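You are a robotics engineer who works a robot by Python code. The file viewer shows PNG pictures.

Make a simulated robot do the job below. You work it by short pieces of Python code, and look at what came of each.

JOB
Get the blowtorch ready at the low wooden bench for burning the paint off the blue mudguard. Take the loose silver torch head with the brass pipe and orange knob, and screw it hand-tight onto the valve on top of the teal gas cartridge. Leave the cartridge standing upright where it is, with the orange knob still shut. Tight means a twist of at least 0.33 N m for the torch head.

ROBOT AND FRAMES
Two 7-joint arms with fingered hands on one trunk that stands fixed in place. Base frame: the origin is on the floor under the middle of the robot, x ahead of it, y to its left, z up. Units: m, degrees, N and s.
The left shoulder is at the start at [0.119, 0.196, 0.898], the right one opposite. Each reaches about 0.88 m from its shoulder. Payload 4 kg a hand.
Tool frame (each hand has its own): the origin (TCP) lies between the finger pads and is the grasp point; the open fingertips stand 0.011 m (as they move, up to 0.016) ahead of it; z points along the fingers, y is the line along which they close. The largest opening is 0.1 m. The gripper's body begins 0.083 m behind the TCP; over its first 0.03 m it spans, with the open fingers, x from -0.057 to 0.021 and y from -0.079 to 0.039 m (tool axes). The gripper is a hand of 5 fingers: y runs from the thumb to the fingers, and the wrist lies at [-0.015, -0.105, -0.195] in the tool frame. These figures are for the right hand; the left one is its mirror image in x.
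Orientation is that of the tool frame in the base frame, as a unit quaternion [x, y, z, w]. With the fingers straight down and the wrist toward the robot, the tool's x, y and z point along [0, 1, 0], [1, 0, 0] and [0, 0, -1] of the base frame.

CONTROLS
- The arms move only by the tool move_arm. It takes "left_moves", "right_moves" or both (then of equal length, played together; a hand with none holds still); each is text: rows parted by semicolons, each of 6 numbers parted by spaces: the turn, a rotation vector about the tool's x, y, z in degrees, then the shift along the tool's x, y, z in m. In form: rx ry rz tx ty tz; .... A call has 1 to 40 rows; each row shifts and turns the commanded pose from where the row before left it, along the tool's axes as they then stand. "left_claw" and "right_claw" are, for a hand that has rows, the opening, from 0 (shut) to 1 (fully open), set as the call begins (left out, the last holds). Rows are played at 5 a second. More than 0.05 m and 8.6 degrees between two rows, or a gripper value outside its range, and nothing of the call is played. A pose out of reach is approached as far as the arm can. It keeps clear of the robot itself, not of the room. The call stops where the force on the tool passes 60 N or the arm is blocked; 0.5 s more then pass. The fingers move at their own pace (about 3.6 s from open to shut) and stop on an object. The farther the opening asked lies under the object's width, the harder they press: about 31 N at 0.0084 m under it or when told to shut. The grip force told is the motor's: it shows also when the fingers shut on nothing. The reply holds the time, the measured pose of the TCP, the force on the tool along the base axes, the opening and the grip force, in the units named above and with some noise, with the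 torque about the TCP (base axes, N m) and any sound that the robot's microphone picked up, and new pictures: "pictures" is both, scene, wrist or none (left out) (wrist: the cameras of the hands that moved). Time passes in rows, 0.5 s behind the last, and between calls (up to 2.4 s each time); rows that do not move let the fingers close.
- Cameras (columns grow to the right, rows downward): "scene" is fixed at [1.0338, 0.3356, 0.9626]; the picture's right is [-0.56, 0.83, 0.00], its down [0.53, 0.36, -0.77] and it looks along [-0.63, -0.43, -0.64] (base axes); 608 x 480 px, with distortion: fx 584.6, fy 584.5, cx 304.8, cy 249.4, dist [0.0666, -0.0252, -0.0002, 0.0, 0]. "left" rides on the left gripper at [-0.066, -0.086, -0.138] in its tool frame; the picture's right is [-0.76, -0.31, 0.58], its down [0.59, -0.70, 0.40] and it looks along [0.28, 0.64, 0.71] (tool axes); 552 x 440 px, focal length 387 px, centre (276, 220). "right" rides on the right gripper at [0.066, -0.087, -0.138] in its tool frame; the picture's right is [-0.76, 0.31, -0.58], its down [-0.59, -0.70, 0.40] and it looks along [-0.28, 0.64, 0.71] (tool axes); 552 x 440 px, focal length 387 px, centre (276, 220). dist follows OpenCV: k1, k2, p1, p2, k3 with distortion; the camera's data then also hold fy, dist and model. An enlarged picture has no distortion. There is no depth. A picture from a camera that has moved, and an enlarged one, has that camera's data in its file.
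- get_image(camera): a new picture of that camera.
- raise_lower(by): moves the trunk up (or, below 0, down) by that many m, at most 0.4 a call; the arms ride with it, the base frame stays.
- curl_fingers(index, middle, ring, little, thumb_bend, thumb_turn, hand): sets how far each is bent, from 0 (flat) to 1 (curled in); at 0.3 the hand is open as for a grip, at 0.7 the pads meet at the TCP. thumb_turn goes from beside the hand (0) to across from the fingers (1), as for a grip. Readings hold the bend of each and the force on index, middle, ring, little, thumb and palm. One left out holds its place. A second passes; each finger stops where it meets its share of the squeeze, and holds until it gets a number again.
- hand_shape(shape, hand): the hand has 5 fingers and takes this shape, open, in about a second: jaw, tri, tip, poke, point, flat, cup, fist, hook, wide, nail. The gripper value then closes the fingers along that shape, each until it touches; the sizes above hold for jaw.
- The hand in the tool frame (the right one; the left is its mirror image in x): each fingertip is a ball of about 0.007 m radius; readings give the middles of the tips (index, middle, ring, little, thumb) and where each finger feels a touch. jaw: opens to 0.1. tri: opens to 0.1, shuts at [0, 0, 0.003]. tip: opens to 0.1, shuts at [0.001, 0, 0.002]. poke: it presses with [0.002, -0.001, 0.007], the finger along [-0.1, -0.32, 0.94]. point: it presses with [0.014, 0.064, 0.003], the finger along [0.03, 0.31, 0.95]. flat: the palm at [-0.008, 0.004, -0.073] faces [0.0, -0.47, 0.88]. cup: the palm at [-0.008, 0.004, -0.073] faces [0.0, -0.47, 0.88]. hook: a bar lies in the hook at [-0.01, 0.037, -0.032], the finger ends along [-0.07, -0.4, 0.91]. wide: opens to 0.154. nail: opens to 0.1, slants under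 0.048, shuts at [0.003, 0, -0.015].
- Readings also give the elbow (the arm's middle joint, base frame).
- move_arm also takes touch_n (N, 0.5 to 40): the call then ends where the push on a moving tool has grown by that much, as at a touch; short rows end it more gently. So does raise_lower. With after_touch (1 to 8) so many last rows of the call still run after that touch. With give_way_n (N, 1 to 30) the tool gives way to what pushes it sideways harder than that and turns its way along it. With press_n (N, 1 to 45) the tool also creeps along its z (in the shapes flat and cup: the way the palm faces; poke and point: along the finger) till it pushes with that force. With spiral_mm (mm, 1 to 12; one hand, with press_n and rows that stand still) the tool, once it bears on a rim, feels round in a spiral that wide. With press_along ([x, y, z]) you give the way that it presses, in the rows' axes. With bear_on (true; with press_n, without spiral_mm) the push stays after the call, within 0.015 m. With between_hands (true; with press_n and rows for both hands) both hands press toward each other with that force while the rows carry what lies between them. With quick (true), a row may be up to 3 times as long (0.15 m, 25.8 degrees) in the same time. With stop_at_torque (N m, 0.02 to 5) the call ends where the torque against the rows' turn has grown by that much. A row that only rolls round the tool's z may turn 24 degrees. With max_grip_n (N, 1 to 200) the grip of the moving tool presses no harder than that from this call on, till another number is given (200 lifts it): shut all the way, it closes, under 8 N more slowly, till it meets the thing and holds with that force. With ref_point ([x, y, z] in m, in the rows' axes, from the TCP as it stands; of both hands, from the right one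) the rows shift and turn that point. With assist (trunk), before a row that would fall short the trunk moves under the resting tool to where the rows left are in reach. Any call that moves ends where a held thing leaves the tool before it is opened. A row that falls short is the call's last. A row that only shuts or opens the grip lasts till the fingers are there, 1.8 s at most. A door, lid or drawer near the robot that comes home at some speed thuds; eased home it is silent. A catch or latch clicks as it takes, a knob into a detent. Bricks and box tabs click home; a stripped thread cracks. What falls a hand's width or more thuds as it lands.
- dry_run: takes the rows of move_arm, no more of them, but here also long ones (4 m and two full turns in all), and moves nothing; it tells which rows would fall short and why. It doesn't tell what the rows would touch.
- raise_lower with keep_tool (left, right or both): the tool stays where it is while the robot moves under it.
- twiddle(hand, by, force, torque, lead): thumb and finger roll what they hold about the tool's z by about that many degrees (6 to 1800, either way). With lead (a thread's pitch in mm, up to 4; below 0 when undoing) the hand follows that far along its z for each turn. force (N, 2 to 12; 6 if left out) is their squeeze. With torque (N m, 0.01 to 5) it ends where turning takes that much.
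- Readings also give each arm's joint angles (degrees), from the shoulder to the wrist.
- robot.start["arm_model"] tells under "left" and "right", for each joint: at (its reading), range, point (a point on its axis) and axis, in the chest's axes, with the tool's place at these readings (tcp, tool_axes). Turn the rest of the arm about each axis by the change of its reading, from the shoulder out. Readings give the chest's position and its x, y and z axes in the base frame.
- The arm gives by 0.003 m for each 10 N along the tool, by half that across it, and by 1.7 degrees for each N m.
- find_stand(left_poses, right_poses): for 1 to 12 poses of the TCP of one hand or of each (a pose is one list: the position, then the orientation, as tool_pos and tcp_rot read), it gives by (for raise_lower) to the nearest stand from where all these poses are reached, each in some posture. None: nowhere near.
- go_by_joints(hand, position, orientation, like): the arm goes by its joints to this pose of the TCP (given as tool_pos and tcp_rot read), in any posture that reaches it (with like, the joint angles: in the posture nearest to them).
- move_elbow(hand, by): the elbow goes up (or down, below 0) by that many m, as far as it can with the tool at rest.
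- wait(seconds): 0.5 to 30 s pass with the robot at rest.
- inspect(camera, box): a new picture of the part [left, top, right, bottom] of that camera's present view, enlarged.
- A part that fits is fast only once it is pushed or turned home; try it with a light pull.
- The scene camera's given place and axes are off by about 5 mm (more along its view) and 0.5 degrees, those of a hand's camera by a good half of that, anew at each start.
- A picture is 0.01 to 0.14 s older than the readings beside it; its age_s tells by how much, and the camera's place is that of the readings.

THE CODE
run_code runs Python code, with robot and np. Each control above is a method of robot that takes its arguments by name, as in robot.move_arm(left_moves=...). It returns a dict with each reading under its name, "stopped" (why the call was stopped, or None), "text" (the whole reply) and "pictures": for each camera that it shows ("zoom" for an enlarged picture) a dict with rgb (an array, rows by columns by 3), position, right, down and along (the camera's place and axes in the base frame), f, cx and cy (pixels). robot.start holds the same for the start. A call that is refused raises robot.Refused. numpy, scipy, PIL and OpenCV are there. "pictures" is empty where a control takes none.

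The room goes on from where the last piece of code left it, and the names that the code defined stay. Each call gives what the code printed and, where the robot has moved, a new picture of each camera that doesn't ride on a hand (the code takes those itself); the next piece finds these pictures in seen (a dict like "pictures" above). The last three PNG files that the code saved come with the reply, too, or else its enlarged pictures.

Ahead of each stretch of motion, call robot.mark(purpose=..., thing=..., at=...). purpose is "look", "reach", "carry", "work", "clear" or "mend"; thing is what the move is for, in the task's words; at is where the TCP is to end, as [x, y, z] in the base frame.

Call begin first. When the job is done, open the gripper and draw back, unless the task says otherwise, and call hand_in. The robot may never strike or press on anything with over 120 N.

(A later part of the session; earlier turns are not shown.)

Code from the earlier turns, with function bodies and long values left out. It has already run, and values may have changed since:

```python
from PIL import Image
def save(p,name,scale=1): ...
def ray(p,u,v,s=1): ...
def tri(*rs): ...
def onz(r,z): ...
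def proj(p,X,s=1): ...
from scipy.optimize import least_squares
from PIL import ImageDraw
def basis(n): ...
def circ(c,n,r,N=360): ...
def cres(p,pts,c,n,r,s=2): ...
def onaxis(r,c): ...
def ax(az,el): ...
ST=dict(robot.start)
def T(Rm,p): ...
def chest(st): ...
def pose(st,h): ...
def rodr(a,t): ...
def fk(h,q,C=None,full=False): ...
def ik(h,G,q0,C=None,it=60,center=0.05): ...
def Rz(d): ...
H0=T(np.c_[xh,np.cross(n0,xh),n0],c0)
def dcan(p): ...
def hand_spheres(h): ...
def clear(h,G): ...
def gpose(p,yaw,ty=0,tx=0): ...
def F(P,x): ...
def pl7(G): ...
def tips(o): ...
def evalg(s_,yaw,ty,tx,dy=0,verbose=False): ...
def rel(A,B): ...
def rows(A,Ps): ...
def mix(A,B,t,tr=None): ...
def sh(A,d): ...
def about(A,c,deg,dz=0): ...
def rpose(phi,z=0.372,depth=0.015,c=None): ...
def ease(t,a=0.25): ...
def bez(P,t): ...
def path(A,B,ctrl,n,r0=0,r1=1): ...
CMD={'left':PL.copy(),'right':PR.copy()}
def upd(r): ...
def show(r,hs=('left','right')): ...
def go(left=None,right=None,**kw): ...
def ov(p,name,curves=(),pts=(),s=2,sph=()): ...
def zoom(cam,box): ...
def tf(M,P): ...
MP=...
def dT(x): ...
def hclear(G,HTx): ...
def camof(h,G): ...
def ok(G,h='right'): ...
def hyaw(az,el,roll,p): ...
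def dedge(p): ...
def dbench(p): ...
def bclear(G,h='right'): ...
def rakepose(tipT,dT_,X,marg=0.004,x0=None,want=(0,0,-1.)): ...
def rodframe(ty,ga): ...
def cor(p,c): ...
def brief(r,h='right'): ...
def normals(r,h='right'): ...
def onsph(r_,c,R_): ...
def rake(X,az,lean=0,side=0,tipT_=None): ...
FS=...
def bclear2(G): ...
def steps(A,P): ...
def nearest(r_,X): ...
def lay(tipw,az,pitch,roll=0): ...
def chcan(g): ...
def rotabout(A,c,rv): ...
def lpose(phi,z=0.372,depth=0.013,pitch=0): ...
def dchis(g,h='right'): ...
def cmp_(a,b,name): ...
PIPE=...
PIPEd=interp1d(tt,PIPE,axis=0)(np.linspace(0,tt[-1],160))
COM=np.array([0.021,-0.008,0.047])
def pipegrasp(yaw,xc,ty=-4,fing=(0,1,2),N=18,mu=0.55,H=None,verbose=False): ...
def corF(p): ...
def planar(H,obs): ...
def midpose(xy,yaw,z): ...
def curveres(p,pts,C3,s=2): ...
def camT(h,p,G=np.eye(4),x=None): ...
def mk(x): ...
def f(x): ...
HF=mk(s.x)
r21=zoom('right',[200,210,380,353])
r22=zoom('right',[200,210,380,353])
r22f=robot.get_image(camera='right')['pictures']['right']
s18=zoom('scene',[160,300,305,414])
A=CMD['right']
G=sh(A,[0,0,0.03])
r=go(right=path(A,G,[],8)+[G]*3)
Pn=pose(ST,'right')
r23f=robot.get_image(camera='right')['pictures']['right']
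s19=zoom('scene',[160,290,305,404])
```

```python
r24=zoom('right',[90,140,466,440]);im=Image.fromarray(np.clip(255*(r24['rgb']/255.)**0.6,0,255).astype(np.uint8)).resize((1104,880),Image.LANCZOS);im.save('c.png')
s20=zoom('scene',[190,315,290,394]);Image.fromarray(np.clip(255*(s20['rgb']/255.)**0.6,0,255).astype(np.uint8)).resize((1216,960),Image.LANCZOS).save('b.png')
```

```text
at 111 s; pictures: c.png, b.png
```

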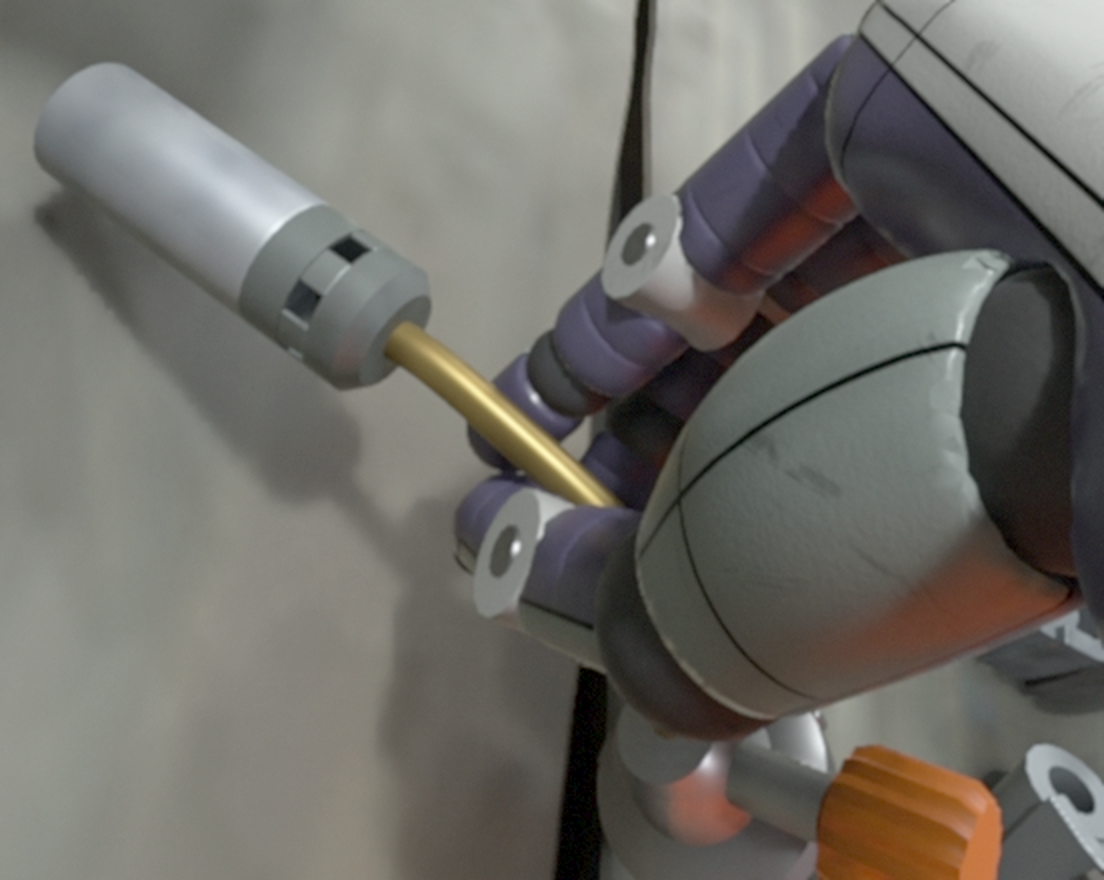

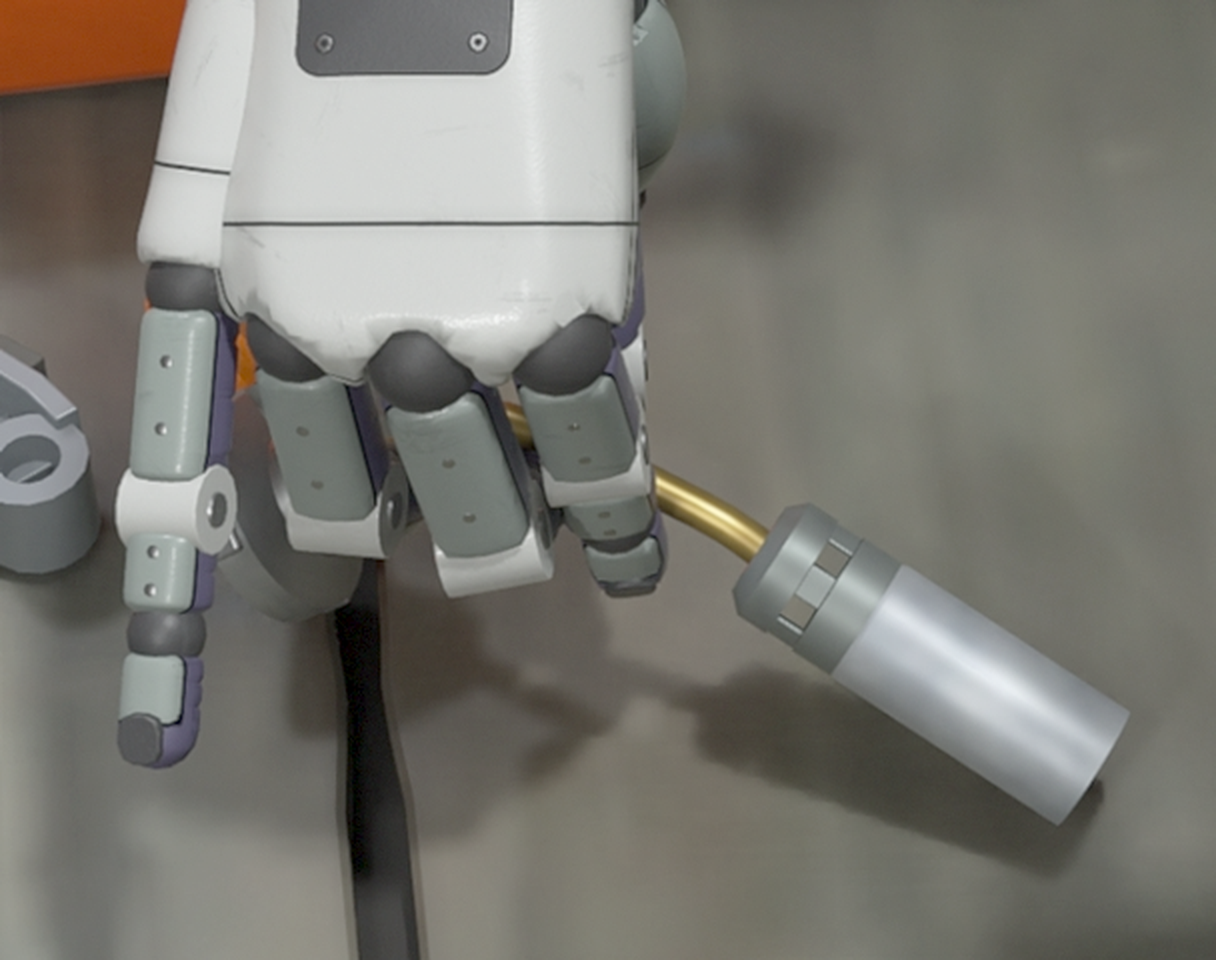

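```python
MP['btop']=np.array([0,0,0.026])
def fitpose(obs,starts,extra=None):
    best=None
    for H_ in starts:
        def f(x):
            Hh=H_@dT(x);o=np.concatenate([(proj(p,tf(Hh,MP[k]),2)[0]-q)*w for p,k,q,w in obs]);return o if extra is None else np.r_[o,extra(Hh)]
        s=least_squares(f,np.zeros(6))
        if best is None or s.cost<best[0]: best=(s.cost,H_@dT(s.x),s.fun)
    print(best[2].round(1));return best[1]
rz=camT('right',r24,Pn);sc_=corF(s20)
ch=tf(HF,[MP['hole'],MP['tip']]);u_=(ch[1]-ch[0])/np.linalg.norm(ch[1]-ch[0])
HH=fitpose([(rz,'tip',(85,118),1),(rz,'root',(397,338),1),(rz,'btop',(668,742),1),(rz,'knob',(905,835),1),(sc_,'tip',(1093,768),0.7),(sc_,'root',(762,546),0.7)],[rotabout(HF,ch[0],u_*a) for a in(-60,60)],lambda H_:curveres(rz,[(450,385),(520,443),(580,492)],tf(H_,PIPEd)))
M=np.linalg.inv(Pn)@HH;print(HH,M)
for k in ('hole','knob','btop','bend','root','tip'):print(k,tf(HH,MP[k])[0],tf(M,MP[k])[0])
print('com',tf(M,COM),'pipe',tf(M,PIPE))
print('low flange',tf(HH,circ([0,0,0],[0,0,1],0.0194))[:,2].min(),'low tip',tf(HH,circ(MP['tip'],MP['tip']-MP['root'],0.011))[:,2].min())
```

```text
[ 9.5  9.9  1.1  3.8 -7.5 -7.3  2.5  3.6 10.9 -4.9  7.   0.1 -6.8 -2.2  2.7]
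[[-0.0271 -0.8942 -0.4468  0.496 ]
 [ 0.5993 -0.3722  0.7087 -0.2639]
 [-0.8001 -0.2486  0.546   0.0213]
 [ 0.      0.      0.      1.    ]] [[ 0.4716  0.1276  0.8725 -0.06  ]
 [ 0.2825 -0.9592 -0.0124 -0.0216]
 [ 0.8353  0.2524 -0.4884  0.0181]
 [ 0.      0.      0.      1.    ]]
hole [ 0.496  -0.2639  0.0213] [-0.06   -0.0216  0.0181]
knob [ 0.4935 -0.2707  0.061 ] [-0.0618 -0.027  -0.0218]
btop [ 0.4843 -0.2455  0.0355] [-0.0373 -0.0219  0.0054]
bend [ 0.4831 -0.2234  0.0559] [-0.0165 -0.0114 -0.0136]
root [ 0.4722 -0.175   0.0454] [0.0298 0.0042 0.0001]
tip [ 0.4597 -0.117   0.0184] [0.084  0.0234 0.0309]
com [[-0.0101 -0.0086  0.0107]] pipe [[-0.0377 -0.0203  0.0048]
 [-0.0318 -0.0184  0.0006]
 [-0.0255 -0.0165 -0.0041]
 [-0.0217 -0.0146 -0.0086]
 [-0.0179 -0.012  -0.0128]
 [-0.0151 -0.011  -0.014 ]
 [-0.0107 -0.0098 -0.0142]
 [-0.0034 -0.0075 -0.0127]
 [ 0.0088 -0.0036 -0.0096]
 [ 0.021   0.001  -0.0054]
 [ 0.025   0.0026 -0.0034]
 [ 0.0294  0.0045 -0.0003]]
low flange 0.005015169306113943 low tip 0.008432217896964335
at 111 s; pictures: none, as the robot has not moved
```

```python
def bright(p,name,g=0.65): Image.fromarray(np.clip(255*(p['rgb']/255.)**g,0,255).astype(np.uint8)).resize((p['rgb'].shape[1]*2,p['rgb'].shape[0]*2),Image.LANCZOS).save(name)
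A=CMD['right'];G=sh(rotabout(A,A[:3,3],A[:3,:3]@[10,0,0]),[0,0,0.025]);print(G)
r=go(right=path(A,G,[],9)+[G]*4);brief(r);normals(r);Pn=pose(ST,'right')
r25=zoom('right',[90,140,466,440]);bright(r25,'c.png')
s21=zoom('scene',[180,305,290,392]);bright(s21,'b.png')
```

```text
[[-0.5167  0.8374 -0.1782  0.484 ]
 [ 0.8535  0.5202 -0.0302 -0.2026]
 [ 0.0674 -0.1677 -0.9835  0.0685]
 [ 0.      0.      0.      1.    ]]
t 113.9 None []
   tool_pos [0.4829, -0.2015, 0.067]
   force [-0.1, -0.6, -0.3]
   mean force [-0.24, -0.06, -0.69]
   torque [0.01, -0.01, 0.0]
   bend [0.71, 0.76, 0.77, 0.04, 0.69, 1.0]
   finger forces [0.8, 0.0, 0.3, 0.0, 0.0, 0.1]
   fingertips [[0.0074, 0.0041, 0.0007], [-0.0084, -0.0042, -0.0045], [-0.0256, -0.0054, -0.0073], [-0.0517, 0.0702, -0.0343], [0.0007, -0.0093, 0.0032]]
   touch [[0.0097, 0.0012, -0.0056], None, None, None, None]
   n 0 [ 0.31 -0.4  -0.86] 0.0073
at 114 s; pictures: scene, c.png, b.png
```

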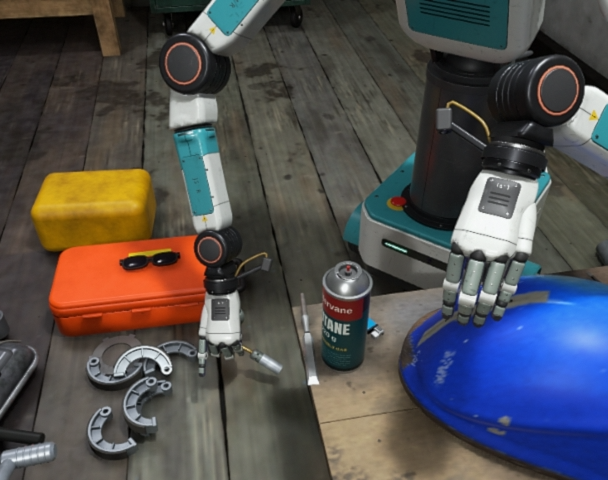

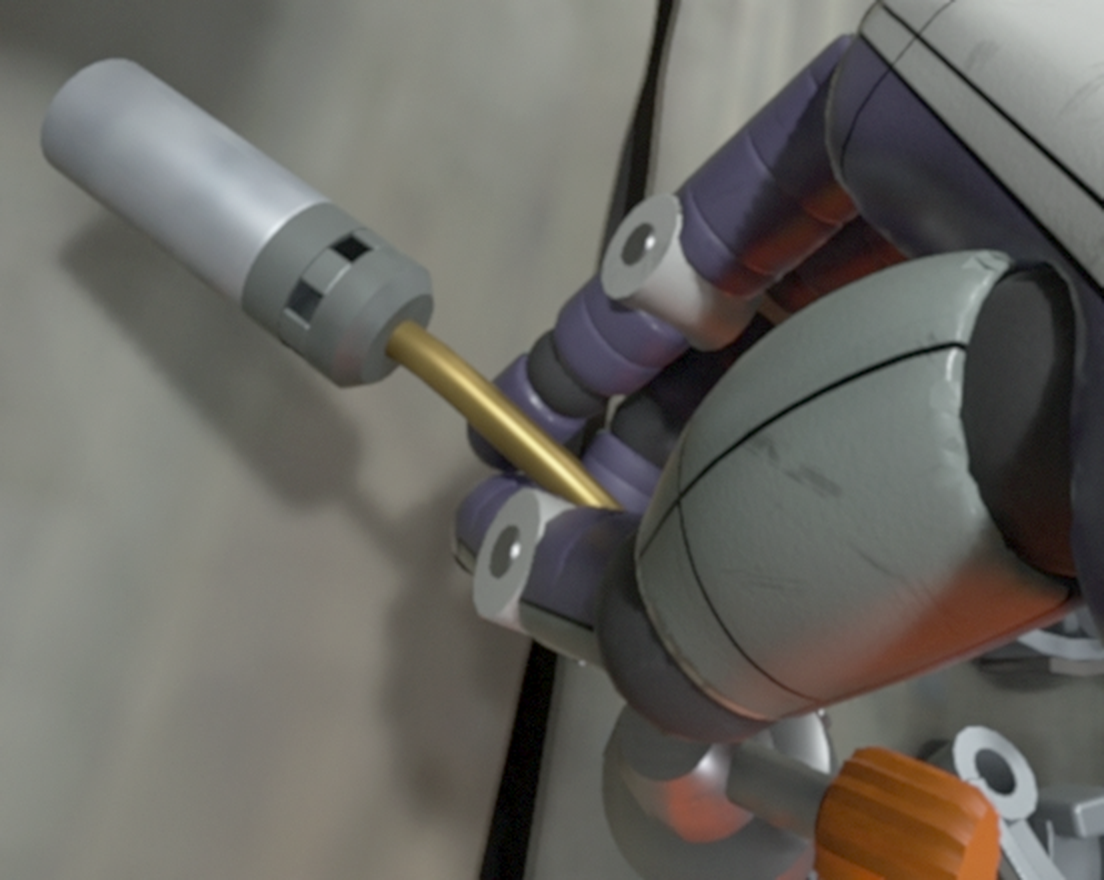

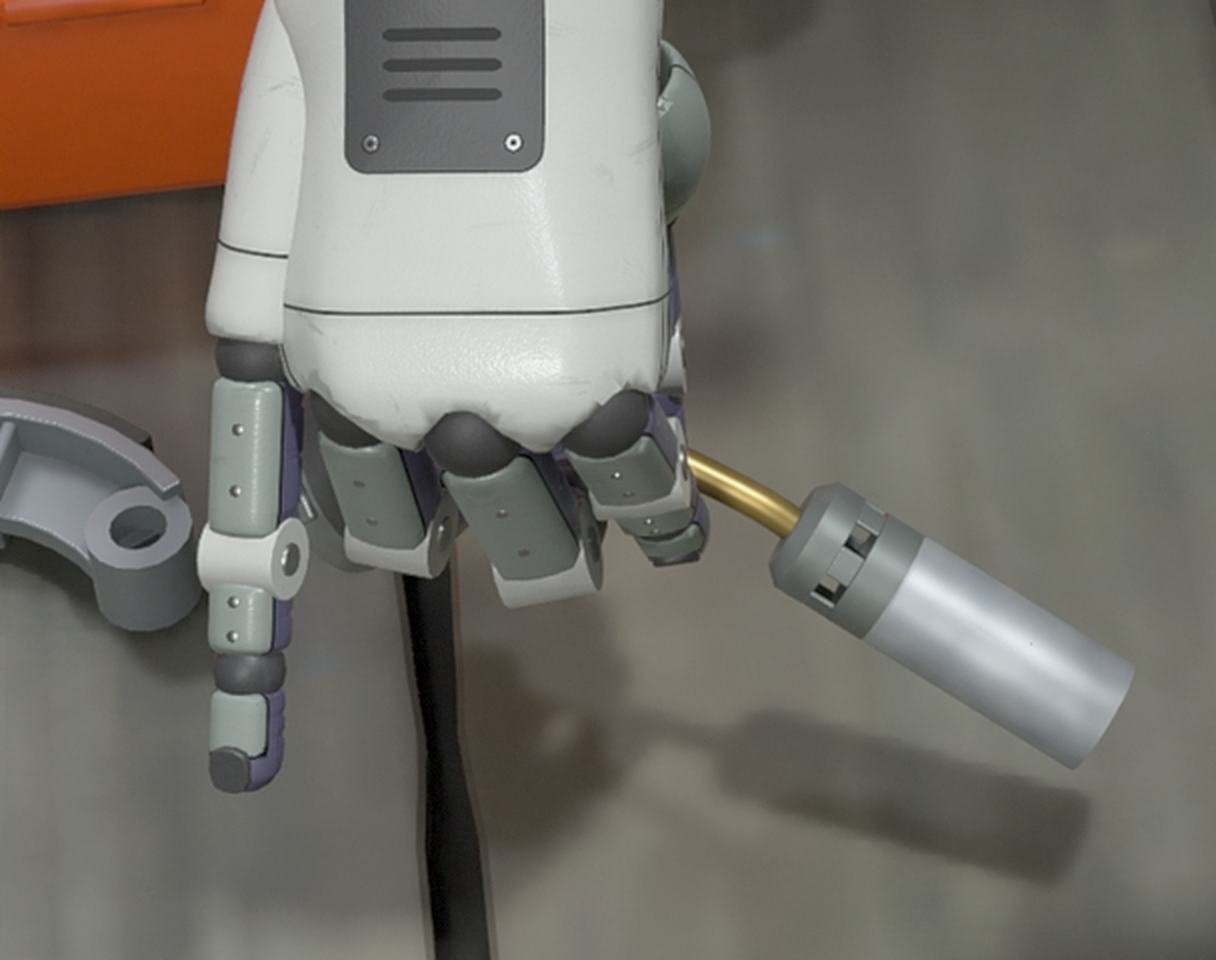

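```python
import inspect as _i
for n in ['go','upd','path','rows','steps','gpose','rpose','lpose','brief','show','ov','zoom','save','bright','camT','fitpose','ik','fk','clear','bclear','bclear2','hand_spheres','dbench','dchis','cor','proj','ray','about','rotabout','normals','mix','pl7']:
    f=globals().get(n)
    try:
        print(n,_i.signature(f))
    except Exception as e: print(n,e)
print(ST.keys())
print(ST['text'])
p=robot.get_image(camera='scene')['pictures']['scene']; save(p,'s.png',2)
p2=robot.get_image(camera='right')['pictures']['right']; save(p2,'r.png',2)
p3=robot.get_image(camera='left')['pictures']['left']; save(p3,'l.png',2)
```

```text
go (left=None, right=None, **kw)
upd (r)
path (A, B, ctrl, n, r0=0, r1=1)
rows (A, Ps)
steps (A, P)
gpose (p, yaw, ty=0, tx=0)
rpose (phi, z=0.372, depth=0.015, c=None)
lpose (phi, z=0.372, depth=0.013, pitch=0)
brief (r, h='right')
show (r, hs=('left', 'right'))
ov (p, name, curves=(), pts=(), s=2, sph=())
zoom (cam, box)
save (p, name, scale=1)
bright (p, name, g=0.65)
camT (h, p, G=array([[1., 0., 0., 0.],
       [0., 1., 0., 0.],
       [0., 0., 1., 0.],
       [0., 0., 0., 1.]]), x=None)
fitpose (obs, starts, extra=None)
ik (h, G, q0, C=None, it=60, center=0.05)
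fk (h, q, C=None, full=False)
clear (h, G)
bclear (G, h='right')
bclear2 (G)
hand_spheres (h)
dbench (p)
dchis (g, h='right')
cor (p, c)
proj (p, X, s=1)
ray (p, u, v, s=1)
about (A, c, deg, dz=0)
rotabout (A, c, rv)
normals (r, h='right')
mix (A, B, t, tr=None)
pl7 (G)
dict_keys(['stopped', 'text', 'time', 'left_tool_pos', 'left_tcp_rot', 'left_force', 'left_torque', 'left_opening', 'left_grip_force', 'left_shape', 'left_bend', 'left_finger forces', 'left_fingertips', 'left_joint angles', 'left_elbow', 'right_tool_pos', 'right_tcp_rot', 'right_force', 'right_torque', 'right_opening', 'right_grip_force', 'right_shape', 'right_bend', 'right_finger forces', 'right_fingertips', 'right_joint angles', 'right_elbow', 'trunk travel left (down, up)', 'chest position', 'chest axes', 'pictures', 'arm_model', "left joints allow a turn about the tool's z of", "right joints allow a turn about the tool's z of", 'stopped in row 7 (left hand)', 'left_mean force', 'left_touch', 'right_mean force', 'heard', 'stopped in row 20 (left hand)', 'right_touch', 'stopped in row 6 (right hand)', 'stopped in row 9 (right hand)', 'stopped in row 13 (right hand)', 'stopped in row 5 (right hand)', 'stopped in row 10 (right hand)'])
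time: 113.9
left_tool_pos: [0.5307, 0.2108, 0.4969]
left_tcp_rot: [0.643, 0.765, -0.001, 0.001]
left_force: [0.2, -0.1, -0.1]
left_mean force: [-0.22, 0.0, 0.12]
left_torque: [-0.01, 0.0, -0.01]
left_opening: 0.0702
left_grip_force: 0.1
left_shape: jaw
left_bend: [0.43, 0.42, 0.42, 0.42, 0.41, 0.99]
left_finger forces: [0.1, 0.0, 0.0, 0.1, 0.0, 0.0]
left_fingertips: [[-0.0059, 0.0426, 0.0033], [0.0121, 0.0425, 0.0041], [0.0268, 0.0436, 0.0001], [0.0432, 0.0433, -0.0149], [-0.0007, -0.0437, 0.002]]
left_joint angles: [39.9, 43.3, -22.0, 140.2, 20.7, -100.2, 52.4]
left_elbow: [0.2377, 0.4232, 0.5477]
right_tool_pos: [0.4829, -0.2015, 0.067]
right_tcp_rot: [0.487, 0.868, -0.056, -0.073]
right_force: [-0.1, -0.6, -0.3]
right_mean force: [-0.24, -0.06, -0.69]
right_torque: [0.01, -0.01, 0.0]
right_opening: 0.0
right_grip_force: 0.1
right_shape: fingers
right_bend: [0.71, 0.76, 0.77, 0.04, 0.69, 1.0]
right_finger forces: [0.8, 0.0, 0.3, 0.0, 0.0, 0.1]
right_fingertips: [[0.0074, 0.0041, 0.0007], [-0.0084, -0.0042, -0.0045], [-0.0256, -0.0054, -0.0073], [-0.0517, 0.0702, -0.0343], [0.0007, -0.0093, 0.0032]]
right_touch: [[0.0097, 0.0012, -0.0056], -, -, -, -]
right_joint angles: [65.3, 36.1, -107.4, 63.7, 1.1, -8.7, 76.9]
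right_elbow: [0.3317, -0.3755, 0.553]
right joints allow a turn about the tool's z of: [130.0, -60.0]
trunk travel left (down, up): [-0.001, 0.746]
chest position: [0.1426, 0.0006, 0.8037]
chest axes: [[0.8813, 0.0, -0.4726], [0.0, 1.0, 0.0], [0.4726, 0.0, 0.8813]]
at 114 s; pictures: s.png, r.png, l.png
```

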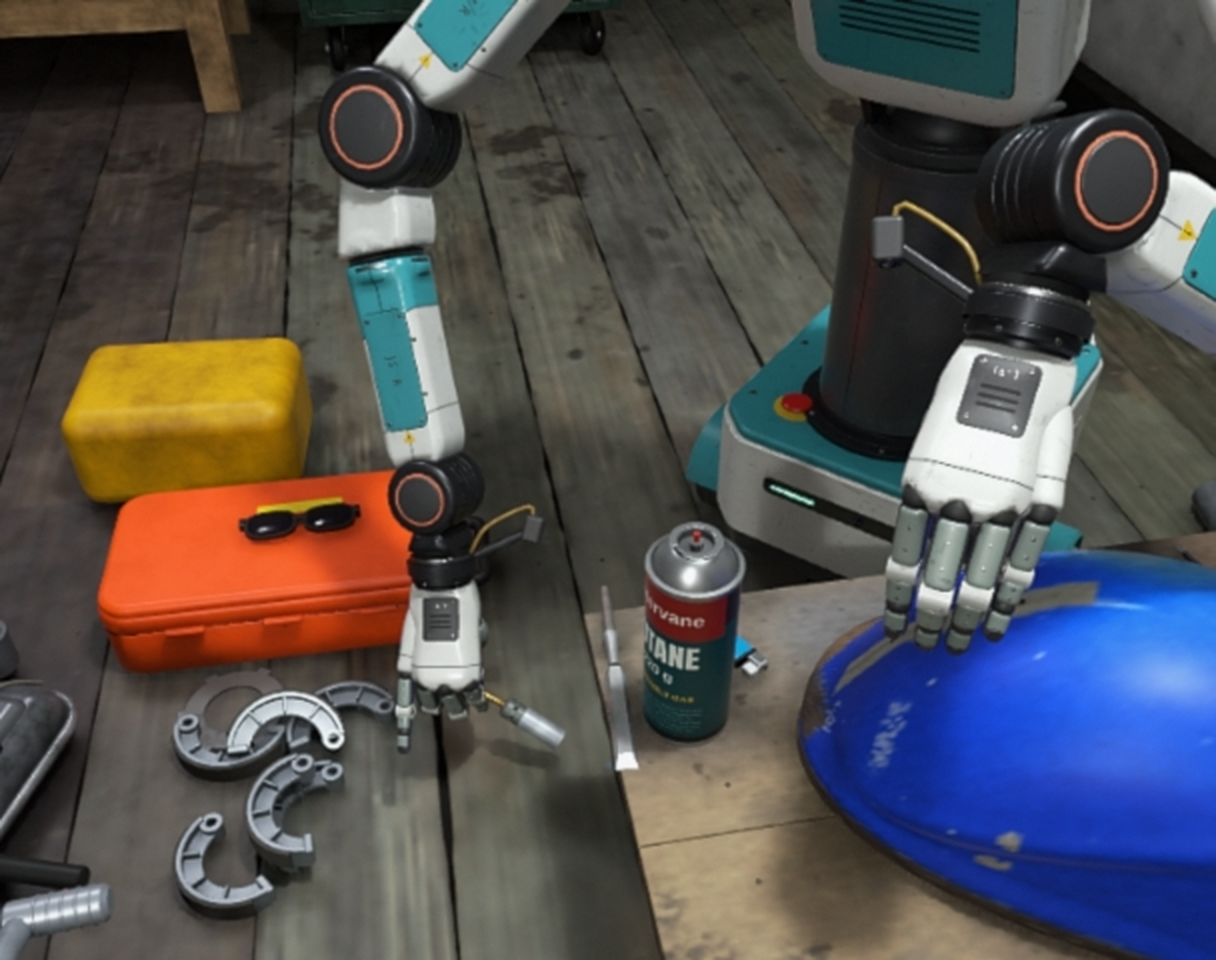

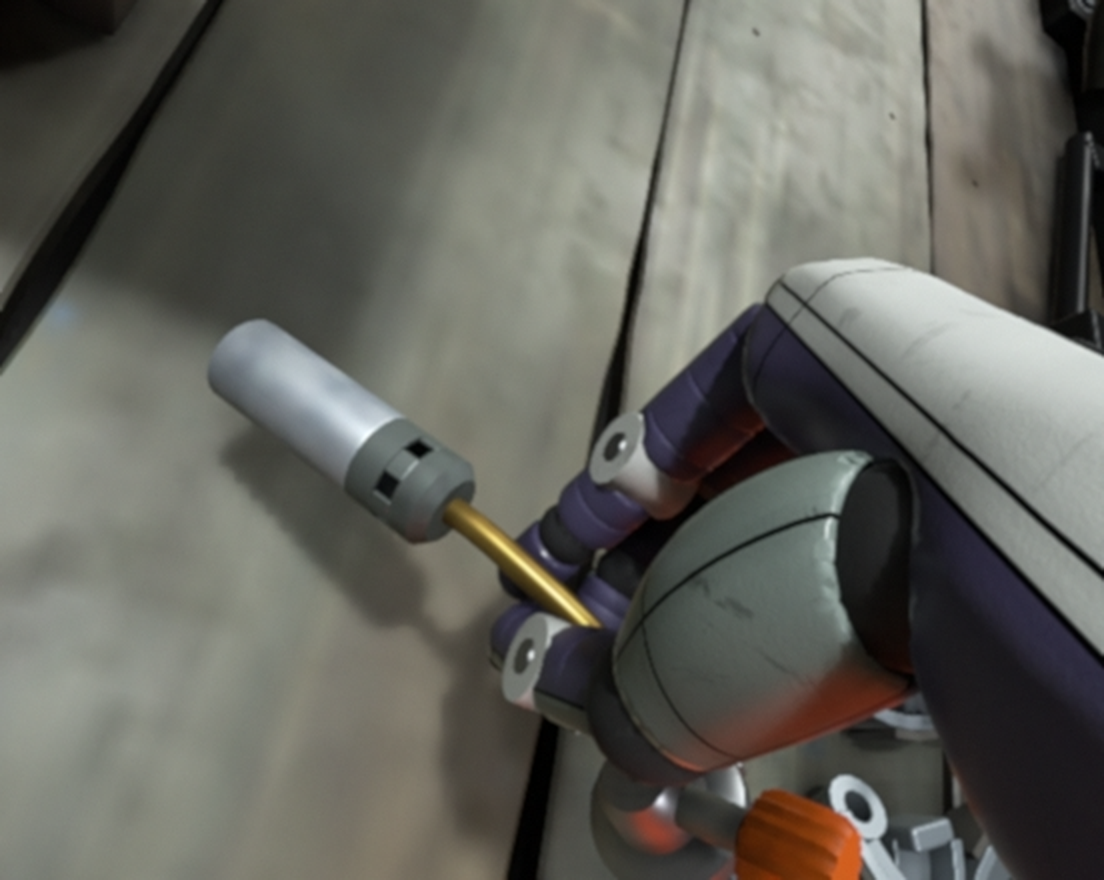

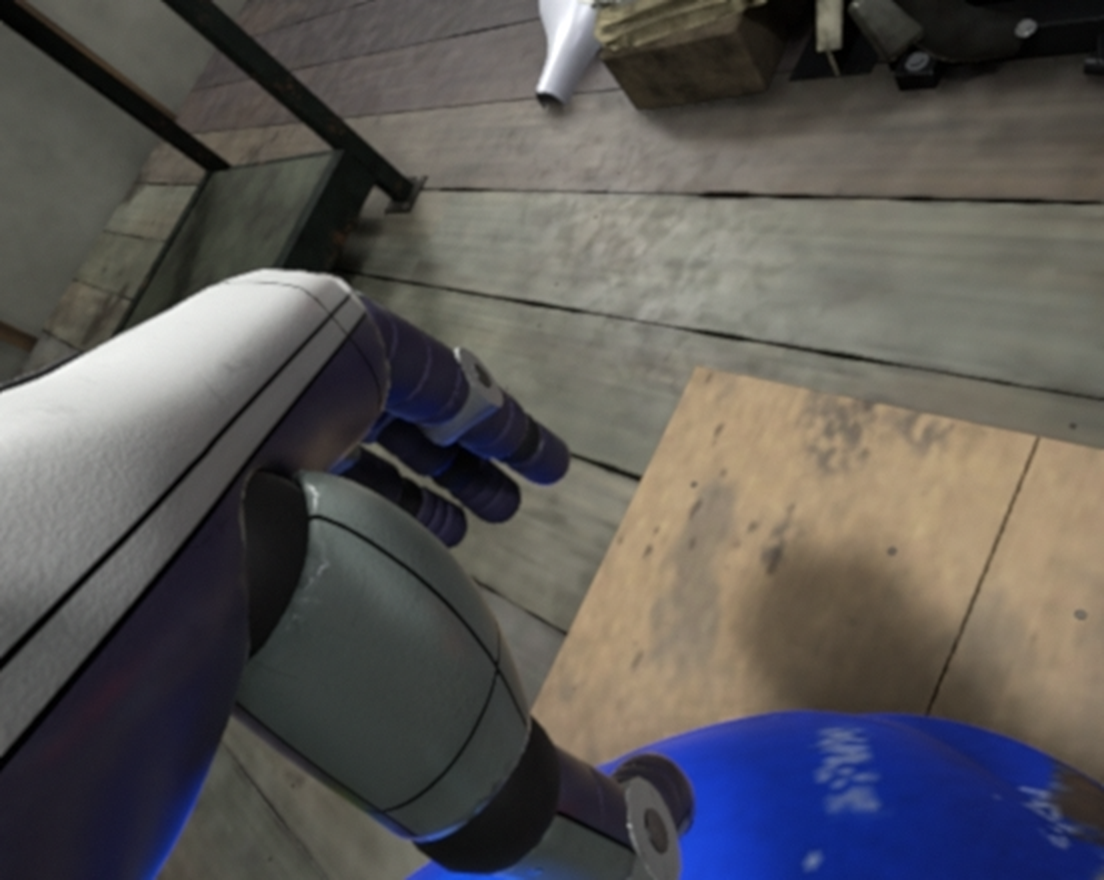

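```python
import dis
np.set_printoptions(precision=4,suppress=True,linewidth=160)
print('M',M); print('MP',MP)
print('CMD',CMD)
print('FS',FS if not callable(FS) else 'fn')
hs=hand_spheres('right'); 
print(type(hs),len(hs)); 
for s in hs: print(s)
print(robot.start['arm_model'])
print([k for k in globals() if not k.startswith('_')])
```

```text
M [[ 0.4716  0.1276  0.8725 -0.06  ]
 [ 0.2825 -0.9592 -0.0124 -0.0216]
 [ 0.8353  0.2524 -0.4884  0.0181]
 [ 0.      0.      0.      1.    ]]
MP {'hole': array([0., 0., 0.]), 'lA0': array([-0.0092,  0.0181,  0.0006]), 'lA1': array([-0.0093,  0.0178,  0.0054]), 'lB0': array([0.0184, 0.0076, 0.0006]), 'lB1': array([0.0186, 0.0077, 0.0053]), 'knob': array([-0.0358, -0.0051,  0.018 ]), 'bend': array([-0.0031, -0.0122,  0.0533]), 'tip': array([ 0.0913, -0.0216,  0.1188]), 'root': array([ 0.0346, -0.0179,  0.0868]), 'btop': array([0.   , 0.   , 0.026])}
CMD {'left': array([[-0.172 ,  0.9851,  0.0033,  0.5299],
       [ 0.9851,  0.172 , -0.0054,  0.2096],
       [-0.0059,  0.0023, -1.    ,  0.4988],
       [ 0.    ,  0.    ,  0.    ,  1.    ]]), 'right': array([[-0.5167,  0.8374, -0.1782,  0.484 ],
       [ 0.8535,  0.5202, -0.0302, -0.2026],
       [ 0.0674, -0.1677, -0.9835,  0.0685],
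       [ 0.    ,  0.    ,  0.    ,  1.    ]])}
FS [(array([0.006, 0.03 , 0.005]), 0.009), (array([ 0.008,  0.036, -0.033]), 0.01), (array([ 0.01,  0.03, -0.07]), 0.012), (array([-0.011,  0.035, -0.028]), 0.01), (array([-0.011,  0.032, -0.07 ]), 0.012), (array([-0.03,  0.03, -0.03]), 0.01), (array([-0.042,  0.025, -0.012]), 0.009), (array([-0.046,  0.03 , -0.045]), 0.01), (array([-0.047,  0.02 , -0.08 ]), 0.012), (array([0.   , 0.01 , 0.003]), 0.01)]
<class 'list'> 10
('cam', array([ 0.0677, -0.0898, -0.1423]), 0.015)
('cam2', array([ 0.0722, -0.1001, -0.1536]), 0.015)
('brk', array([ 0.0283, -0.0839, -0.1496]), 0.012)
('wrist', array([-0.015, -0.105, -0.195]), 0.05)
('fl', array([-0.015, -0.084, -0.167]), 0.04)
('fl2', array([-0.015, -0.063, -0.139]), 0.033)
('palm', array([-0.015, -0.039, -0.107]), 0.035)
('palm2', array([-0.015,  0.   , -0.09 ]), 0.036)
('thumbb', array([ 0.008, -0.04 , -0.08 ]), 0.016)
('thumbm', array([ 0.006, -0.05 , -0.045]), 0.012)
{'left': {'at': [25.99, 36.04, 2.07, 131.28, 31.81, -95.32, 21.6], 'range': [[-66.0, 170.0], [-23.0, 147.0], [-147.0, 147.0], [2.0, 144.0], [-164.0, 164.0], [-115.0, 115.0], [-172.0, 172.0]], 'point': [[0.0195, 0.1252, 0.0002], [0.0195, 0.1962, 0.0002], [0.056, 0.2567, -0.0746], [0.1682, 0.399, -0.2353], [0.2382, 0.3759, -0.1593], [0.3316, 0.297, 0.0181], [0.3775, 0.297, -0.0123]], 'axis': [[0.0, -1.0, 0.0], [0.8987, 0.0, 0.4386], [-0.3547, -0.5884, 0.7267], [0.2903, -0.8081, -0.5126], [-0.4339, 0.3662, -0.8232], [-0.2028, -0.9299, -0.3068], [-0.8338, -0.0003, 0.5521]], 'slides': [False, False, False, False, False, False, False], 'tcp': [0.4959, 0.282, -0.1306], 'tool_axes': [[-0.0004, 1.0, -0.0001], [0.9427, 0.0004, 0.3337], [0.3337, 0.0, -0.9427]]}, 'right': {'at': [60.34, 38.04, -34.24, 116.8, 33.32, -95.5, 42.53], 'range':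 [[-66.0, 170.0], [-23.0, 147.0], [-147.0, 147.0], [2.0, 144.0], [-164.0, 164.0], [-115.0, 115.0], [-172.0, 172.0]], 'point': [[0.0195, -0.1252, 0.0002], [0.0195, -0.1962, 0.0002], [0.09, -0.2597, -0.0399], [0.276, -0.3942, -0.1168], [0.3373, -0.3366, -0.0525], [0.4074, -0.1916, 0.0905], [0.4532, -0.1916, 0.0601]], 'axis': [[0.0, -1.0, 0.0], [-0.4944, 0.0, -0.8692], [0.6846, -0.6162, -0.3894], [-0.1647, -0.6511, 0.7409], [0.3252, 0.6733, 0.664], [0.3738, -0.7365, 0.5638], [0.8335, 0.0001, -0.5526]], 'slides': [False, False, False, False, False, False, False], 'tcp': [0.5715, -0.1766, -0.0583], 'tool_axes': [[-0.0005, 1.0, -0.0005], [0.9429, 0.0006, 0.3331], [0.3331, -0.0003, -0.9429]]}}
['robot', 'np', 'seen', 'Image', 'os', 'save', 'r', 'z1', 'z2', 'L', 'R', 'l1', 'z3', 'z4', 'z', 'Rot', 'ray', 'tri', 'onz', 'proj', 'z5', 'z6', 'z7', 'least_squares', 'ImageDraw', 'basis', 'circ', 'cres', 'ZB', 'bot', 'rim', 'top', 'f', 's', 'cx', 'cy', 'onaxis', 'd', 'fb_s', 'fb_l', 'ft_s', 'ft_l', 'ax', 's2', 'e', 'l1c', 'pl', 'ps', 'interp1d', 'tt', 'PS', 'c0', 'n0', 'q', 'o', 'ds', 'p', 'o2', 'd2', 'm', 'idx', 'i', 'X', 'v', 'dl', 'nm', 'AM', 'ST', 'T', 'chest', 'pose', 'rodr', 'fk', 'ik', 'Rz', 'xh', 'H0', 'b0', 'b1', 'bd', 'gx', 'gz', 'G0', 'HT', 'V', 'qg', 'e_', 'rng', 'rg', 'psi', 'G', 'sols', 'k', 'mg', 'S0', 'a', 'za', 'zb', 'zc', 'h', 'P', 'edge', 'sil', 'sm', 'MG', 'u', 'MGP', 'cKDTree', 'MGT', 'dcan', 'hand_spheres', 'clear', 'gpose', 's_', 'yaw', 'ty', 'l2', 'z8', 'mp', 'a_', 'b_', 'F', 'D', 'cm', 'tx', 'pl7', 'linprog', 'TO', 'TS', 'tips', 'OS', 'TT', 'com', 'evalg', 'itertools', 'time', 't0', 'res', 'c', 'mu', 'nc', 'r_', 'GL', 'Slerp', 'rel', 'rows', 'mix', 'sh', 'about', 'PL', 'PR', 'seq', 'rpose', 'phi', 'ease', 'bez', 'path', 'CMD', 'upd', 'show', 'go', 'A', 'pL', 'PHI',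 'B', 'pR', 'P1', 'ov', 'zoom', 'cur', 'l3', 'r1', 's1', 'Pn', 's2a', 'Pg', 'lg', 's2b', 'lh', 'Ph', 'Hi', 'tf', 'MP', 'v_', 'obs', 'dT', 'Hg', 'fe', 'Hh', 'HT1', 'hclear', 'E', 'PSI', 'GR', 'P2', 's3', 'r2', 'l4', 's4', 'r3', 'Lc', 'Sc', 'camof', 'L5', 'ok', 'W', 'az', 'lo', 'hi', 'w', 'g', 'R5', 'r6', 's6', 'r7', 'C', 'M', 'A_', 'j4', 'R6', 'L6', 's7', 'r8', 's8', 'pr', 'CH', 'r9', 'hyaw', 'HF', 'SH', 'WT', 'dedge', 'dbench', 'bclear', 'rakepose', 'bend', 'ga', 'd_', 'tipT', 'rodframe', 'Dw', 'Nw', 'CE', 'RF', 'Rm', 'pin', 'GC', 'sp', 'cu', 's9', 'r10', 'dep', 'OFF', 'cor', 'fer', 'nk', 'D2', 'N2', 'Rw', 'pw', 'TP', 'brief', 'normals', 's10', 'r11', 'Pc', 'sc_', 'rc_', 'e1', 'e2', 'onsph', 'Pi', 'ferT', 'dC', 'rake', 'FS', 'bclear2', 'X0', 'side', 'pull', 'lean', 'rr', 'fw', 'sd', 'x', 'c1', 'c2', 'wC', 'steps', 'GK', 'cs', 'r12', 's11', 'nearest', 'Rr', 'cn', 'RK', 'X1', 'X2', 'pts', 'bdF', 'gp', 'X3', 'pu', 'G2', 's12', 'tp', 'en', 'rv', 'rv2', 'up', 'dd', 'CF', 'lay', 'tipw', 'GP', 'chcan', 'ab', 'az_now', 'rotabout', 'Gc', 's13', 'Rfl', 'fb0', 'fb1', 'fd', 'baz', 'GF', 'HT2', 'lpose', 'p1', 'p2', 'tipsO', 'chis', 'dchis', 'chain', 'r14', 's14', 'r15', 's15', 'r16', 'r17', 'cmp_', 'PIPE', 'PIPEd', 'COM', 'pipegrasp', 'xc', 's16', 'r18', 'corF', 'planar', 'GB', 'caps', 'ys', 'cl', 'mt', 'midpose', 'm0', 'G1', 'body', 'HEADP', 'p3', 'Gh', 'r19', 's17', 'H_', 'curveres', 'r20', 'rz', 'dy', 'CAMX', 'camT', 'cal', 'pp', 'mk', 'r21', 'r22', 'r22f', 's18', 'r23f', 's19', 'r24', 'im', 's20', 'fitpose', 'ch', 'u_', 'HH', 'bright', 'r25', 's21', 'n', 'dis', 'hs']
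at 114 s; pictures: none, as the robot has not moved
```

```python
print('H0',H0)
print(robot.start['chest position'],robot.start['chest axes'])
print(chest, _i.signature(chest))
def chainS(pts,rs,n=4):
    out=[]
    for a,b,ra,rb in zip(pts[:-1],pts[1:],rs[:-1],rs[1:]):
        for t in np.linspace(0,1,n,endpoint=False): out.append((np.array(a)*(1-t)+np.array(b)*t,ra*(1-t)+rb*t))
    out.append((np.array(pts[-1],float),rs[-1])); return out
fr=[.011,.0095,.008,.007]
RH=chainS([(0.010,0.028,-0.066),(0.009,0.034,-0.028),(0.008,0.020,-0.010),(0.0074,0.004,0.001)],fr)\
  +chainS([(-0.011,0.030,-0.066),(-0.01,0.032,-0.026),(-0.009,0.014,-0.010),(-0.0084,-0.004,-0.0045)],fr)\
  +chainS([(-0.03,0.028,-0.068),(-0.028,0.030,-0.028),(-0.027,0.013,-0.012),(-0.0256,-0.005,-0.007)],fr)\
  +chainS([(-0.047,0.02,-0.075),(-0.05,0.045,-0.056),(-0.051,0.058,-0.045),(-0.052,0.07,-0.034)],fr)\
  +chainS([(0.008,-0.04,-0.08),(0.006,-0.04,-0.04),(0.003,-0.027,-0.015),(0.0007,-0.009,0.003)],[.016,.012,.009,.007])\
  +[(c,r) for _,c,r in hand_spheres('right')]
LO=chainS([(-0.010,0.028,-0.066),(-0.008,0.048,-0.036),(-0.007,0.047,-0.015),(-0.006,0.0426,0.003)],fr)\
  +chainS([(0.011,0.030,-0.066),(0.011,0.052,-0.036),(0.012,0.049,-0.014),(0.012,0.0425,0.004)],fr)\
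  +chainS([(0.03,0.028,-0.068),(0.028,0.05,-0.04),(0.027,0.049,-0.018),(0.027,0.0436,0.0)],fr)\
  +chainS([(0.047,0.02,-0.075),(0.045,0.04,-0.05),(0.044,0.044,-0.032),(0.043,0.043,-0.015)],fr)\
  +chainS([(-0.008,-0.04,-0.08),(-0.006,-0.05,-0.045),(-0.003,-0.05,-0.02),(-0.0007,-0.0437,0.002)],[.016,.012,.009,.007])\
  +[(c,r) for _,c,r in hand_spheres('left')]
def ovs(p,name,S,G):
    im=Image.fromarray((255*(p['rgb']/255.)**0.65).astype('uint8')).resize((p['rgb'].shape[1]*2,p['rgb'].shape[0]*2),Image.BICUBIC); d=ImageDraw.Draw(im)
    for c,r in S:
        X=G[:3,:3]@c+G[:3,3]; v=X-np.array(p['position']); z=v@np.array(p['along'])
        if z<0.05: continue
        u=2*(p['cx']+p['f']*(v@np.array(p['right']))/z); w=2*(p['cy']+p['f']*(v@np.array(p['down']))/z); rr=2*p['f']*r/z
        d.ellipse([u-rr,w-rr,u+rr,w+rr],outline=(255,255,0))
    im.save(name)
ovs(p2,'a.png',RH[:13]+RH[52:65],pose(ST,'right')); ovs(p3,'b.png',LO[:13]+LO[52:65],pose(ST,'left'))
ovs(p,'c.png',LO,pose(ST,'left'))
```

```text
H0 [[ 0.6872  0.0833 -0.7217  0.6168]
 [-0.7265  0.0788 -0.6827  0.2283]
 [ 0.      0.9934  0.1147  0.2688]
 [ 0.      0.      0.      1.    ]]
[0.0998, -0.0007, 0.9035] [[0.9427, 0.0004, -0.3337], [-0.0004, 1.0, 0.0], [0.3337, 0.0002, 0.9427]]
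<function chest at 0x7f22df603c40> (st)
at 114 s; pictures: a.png, b.png, c.png
```

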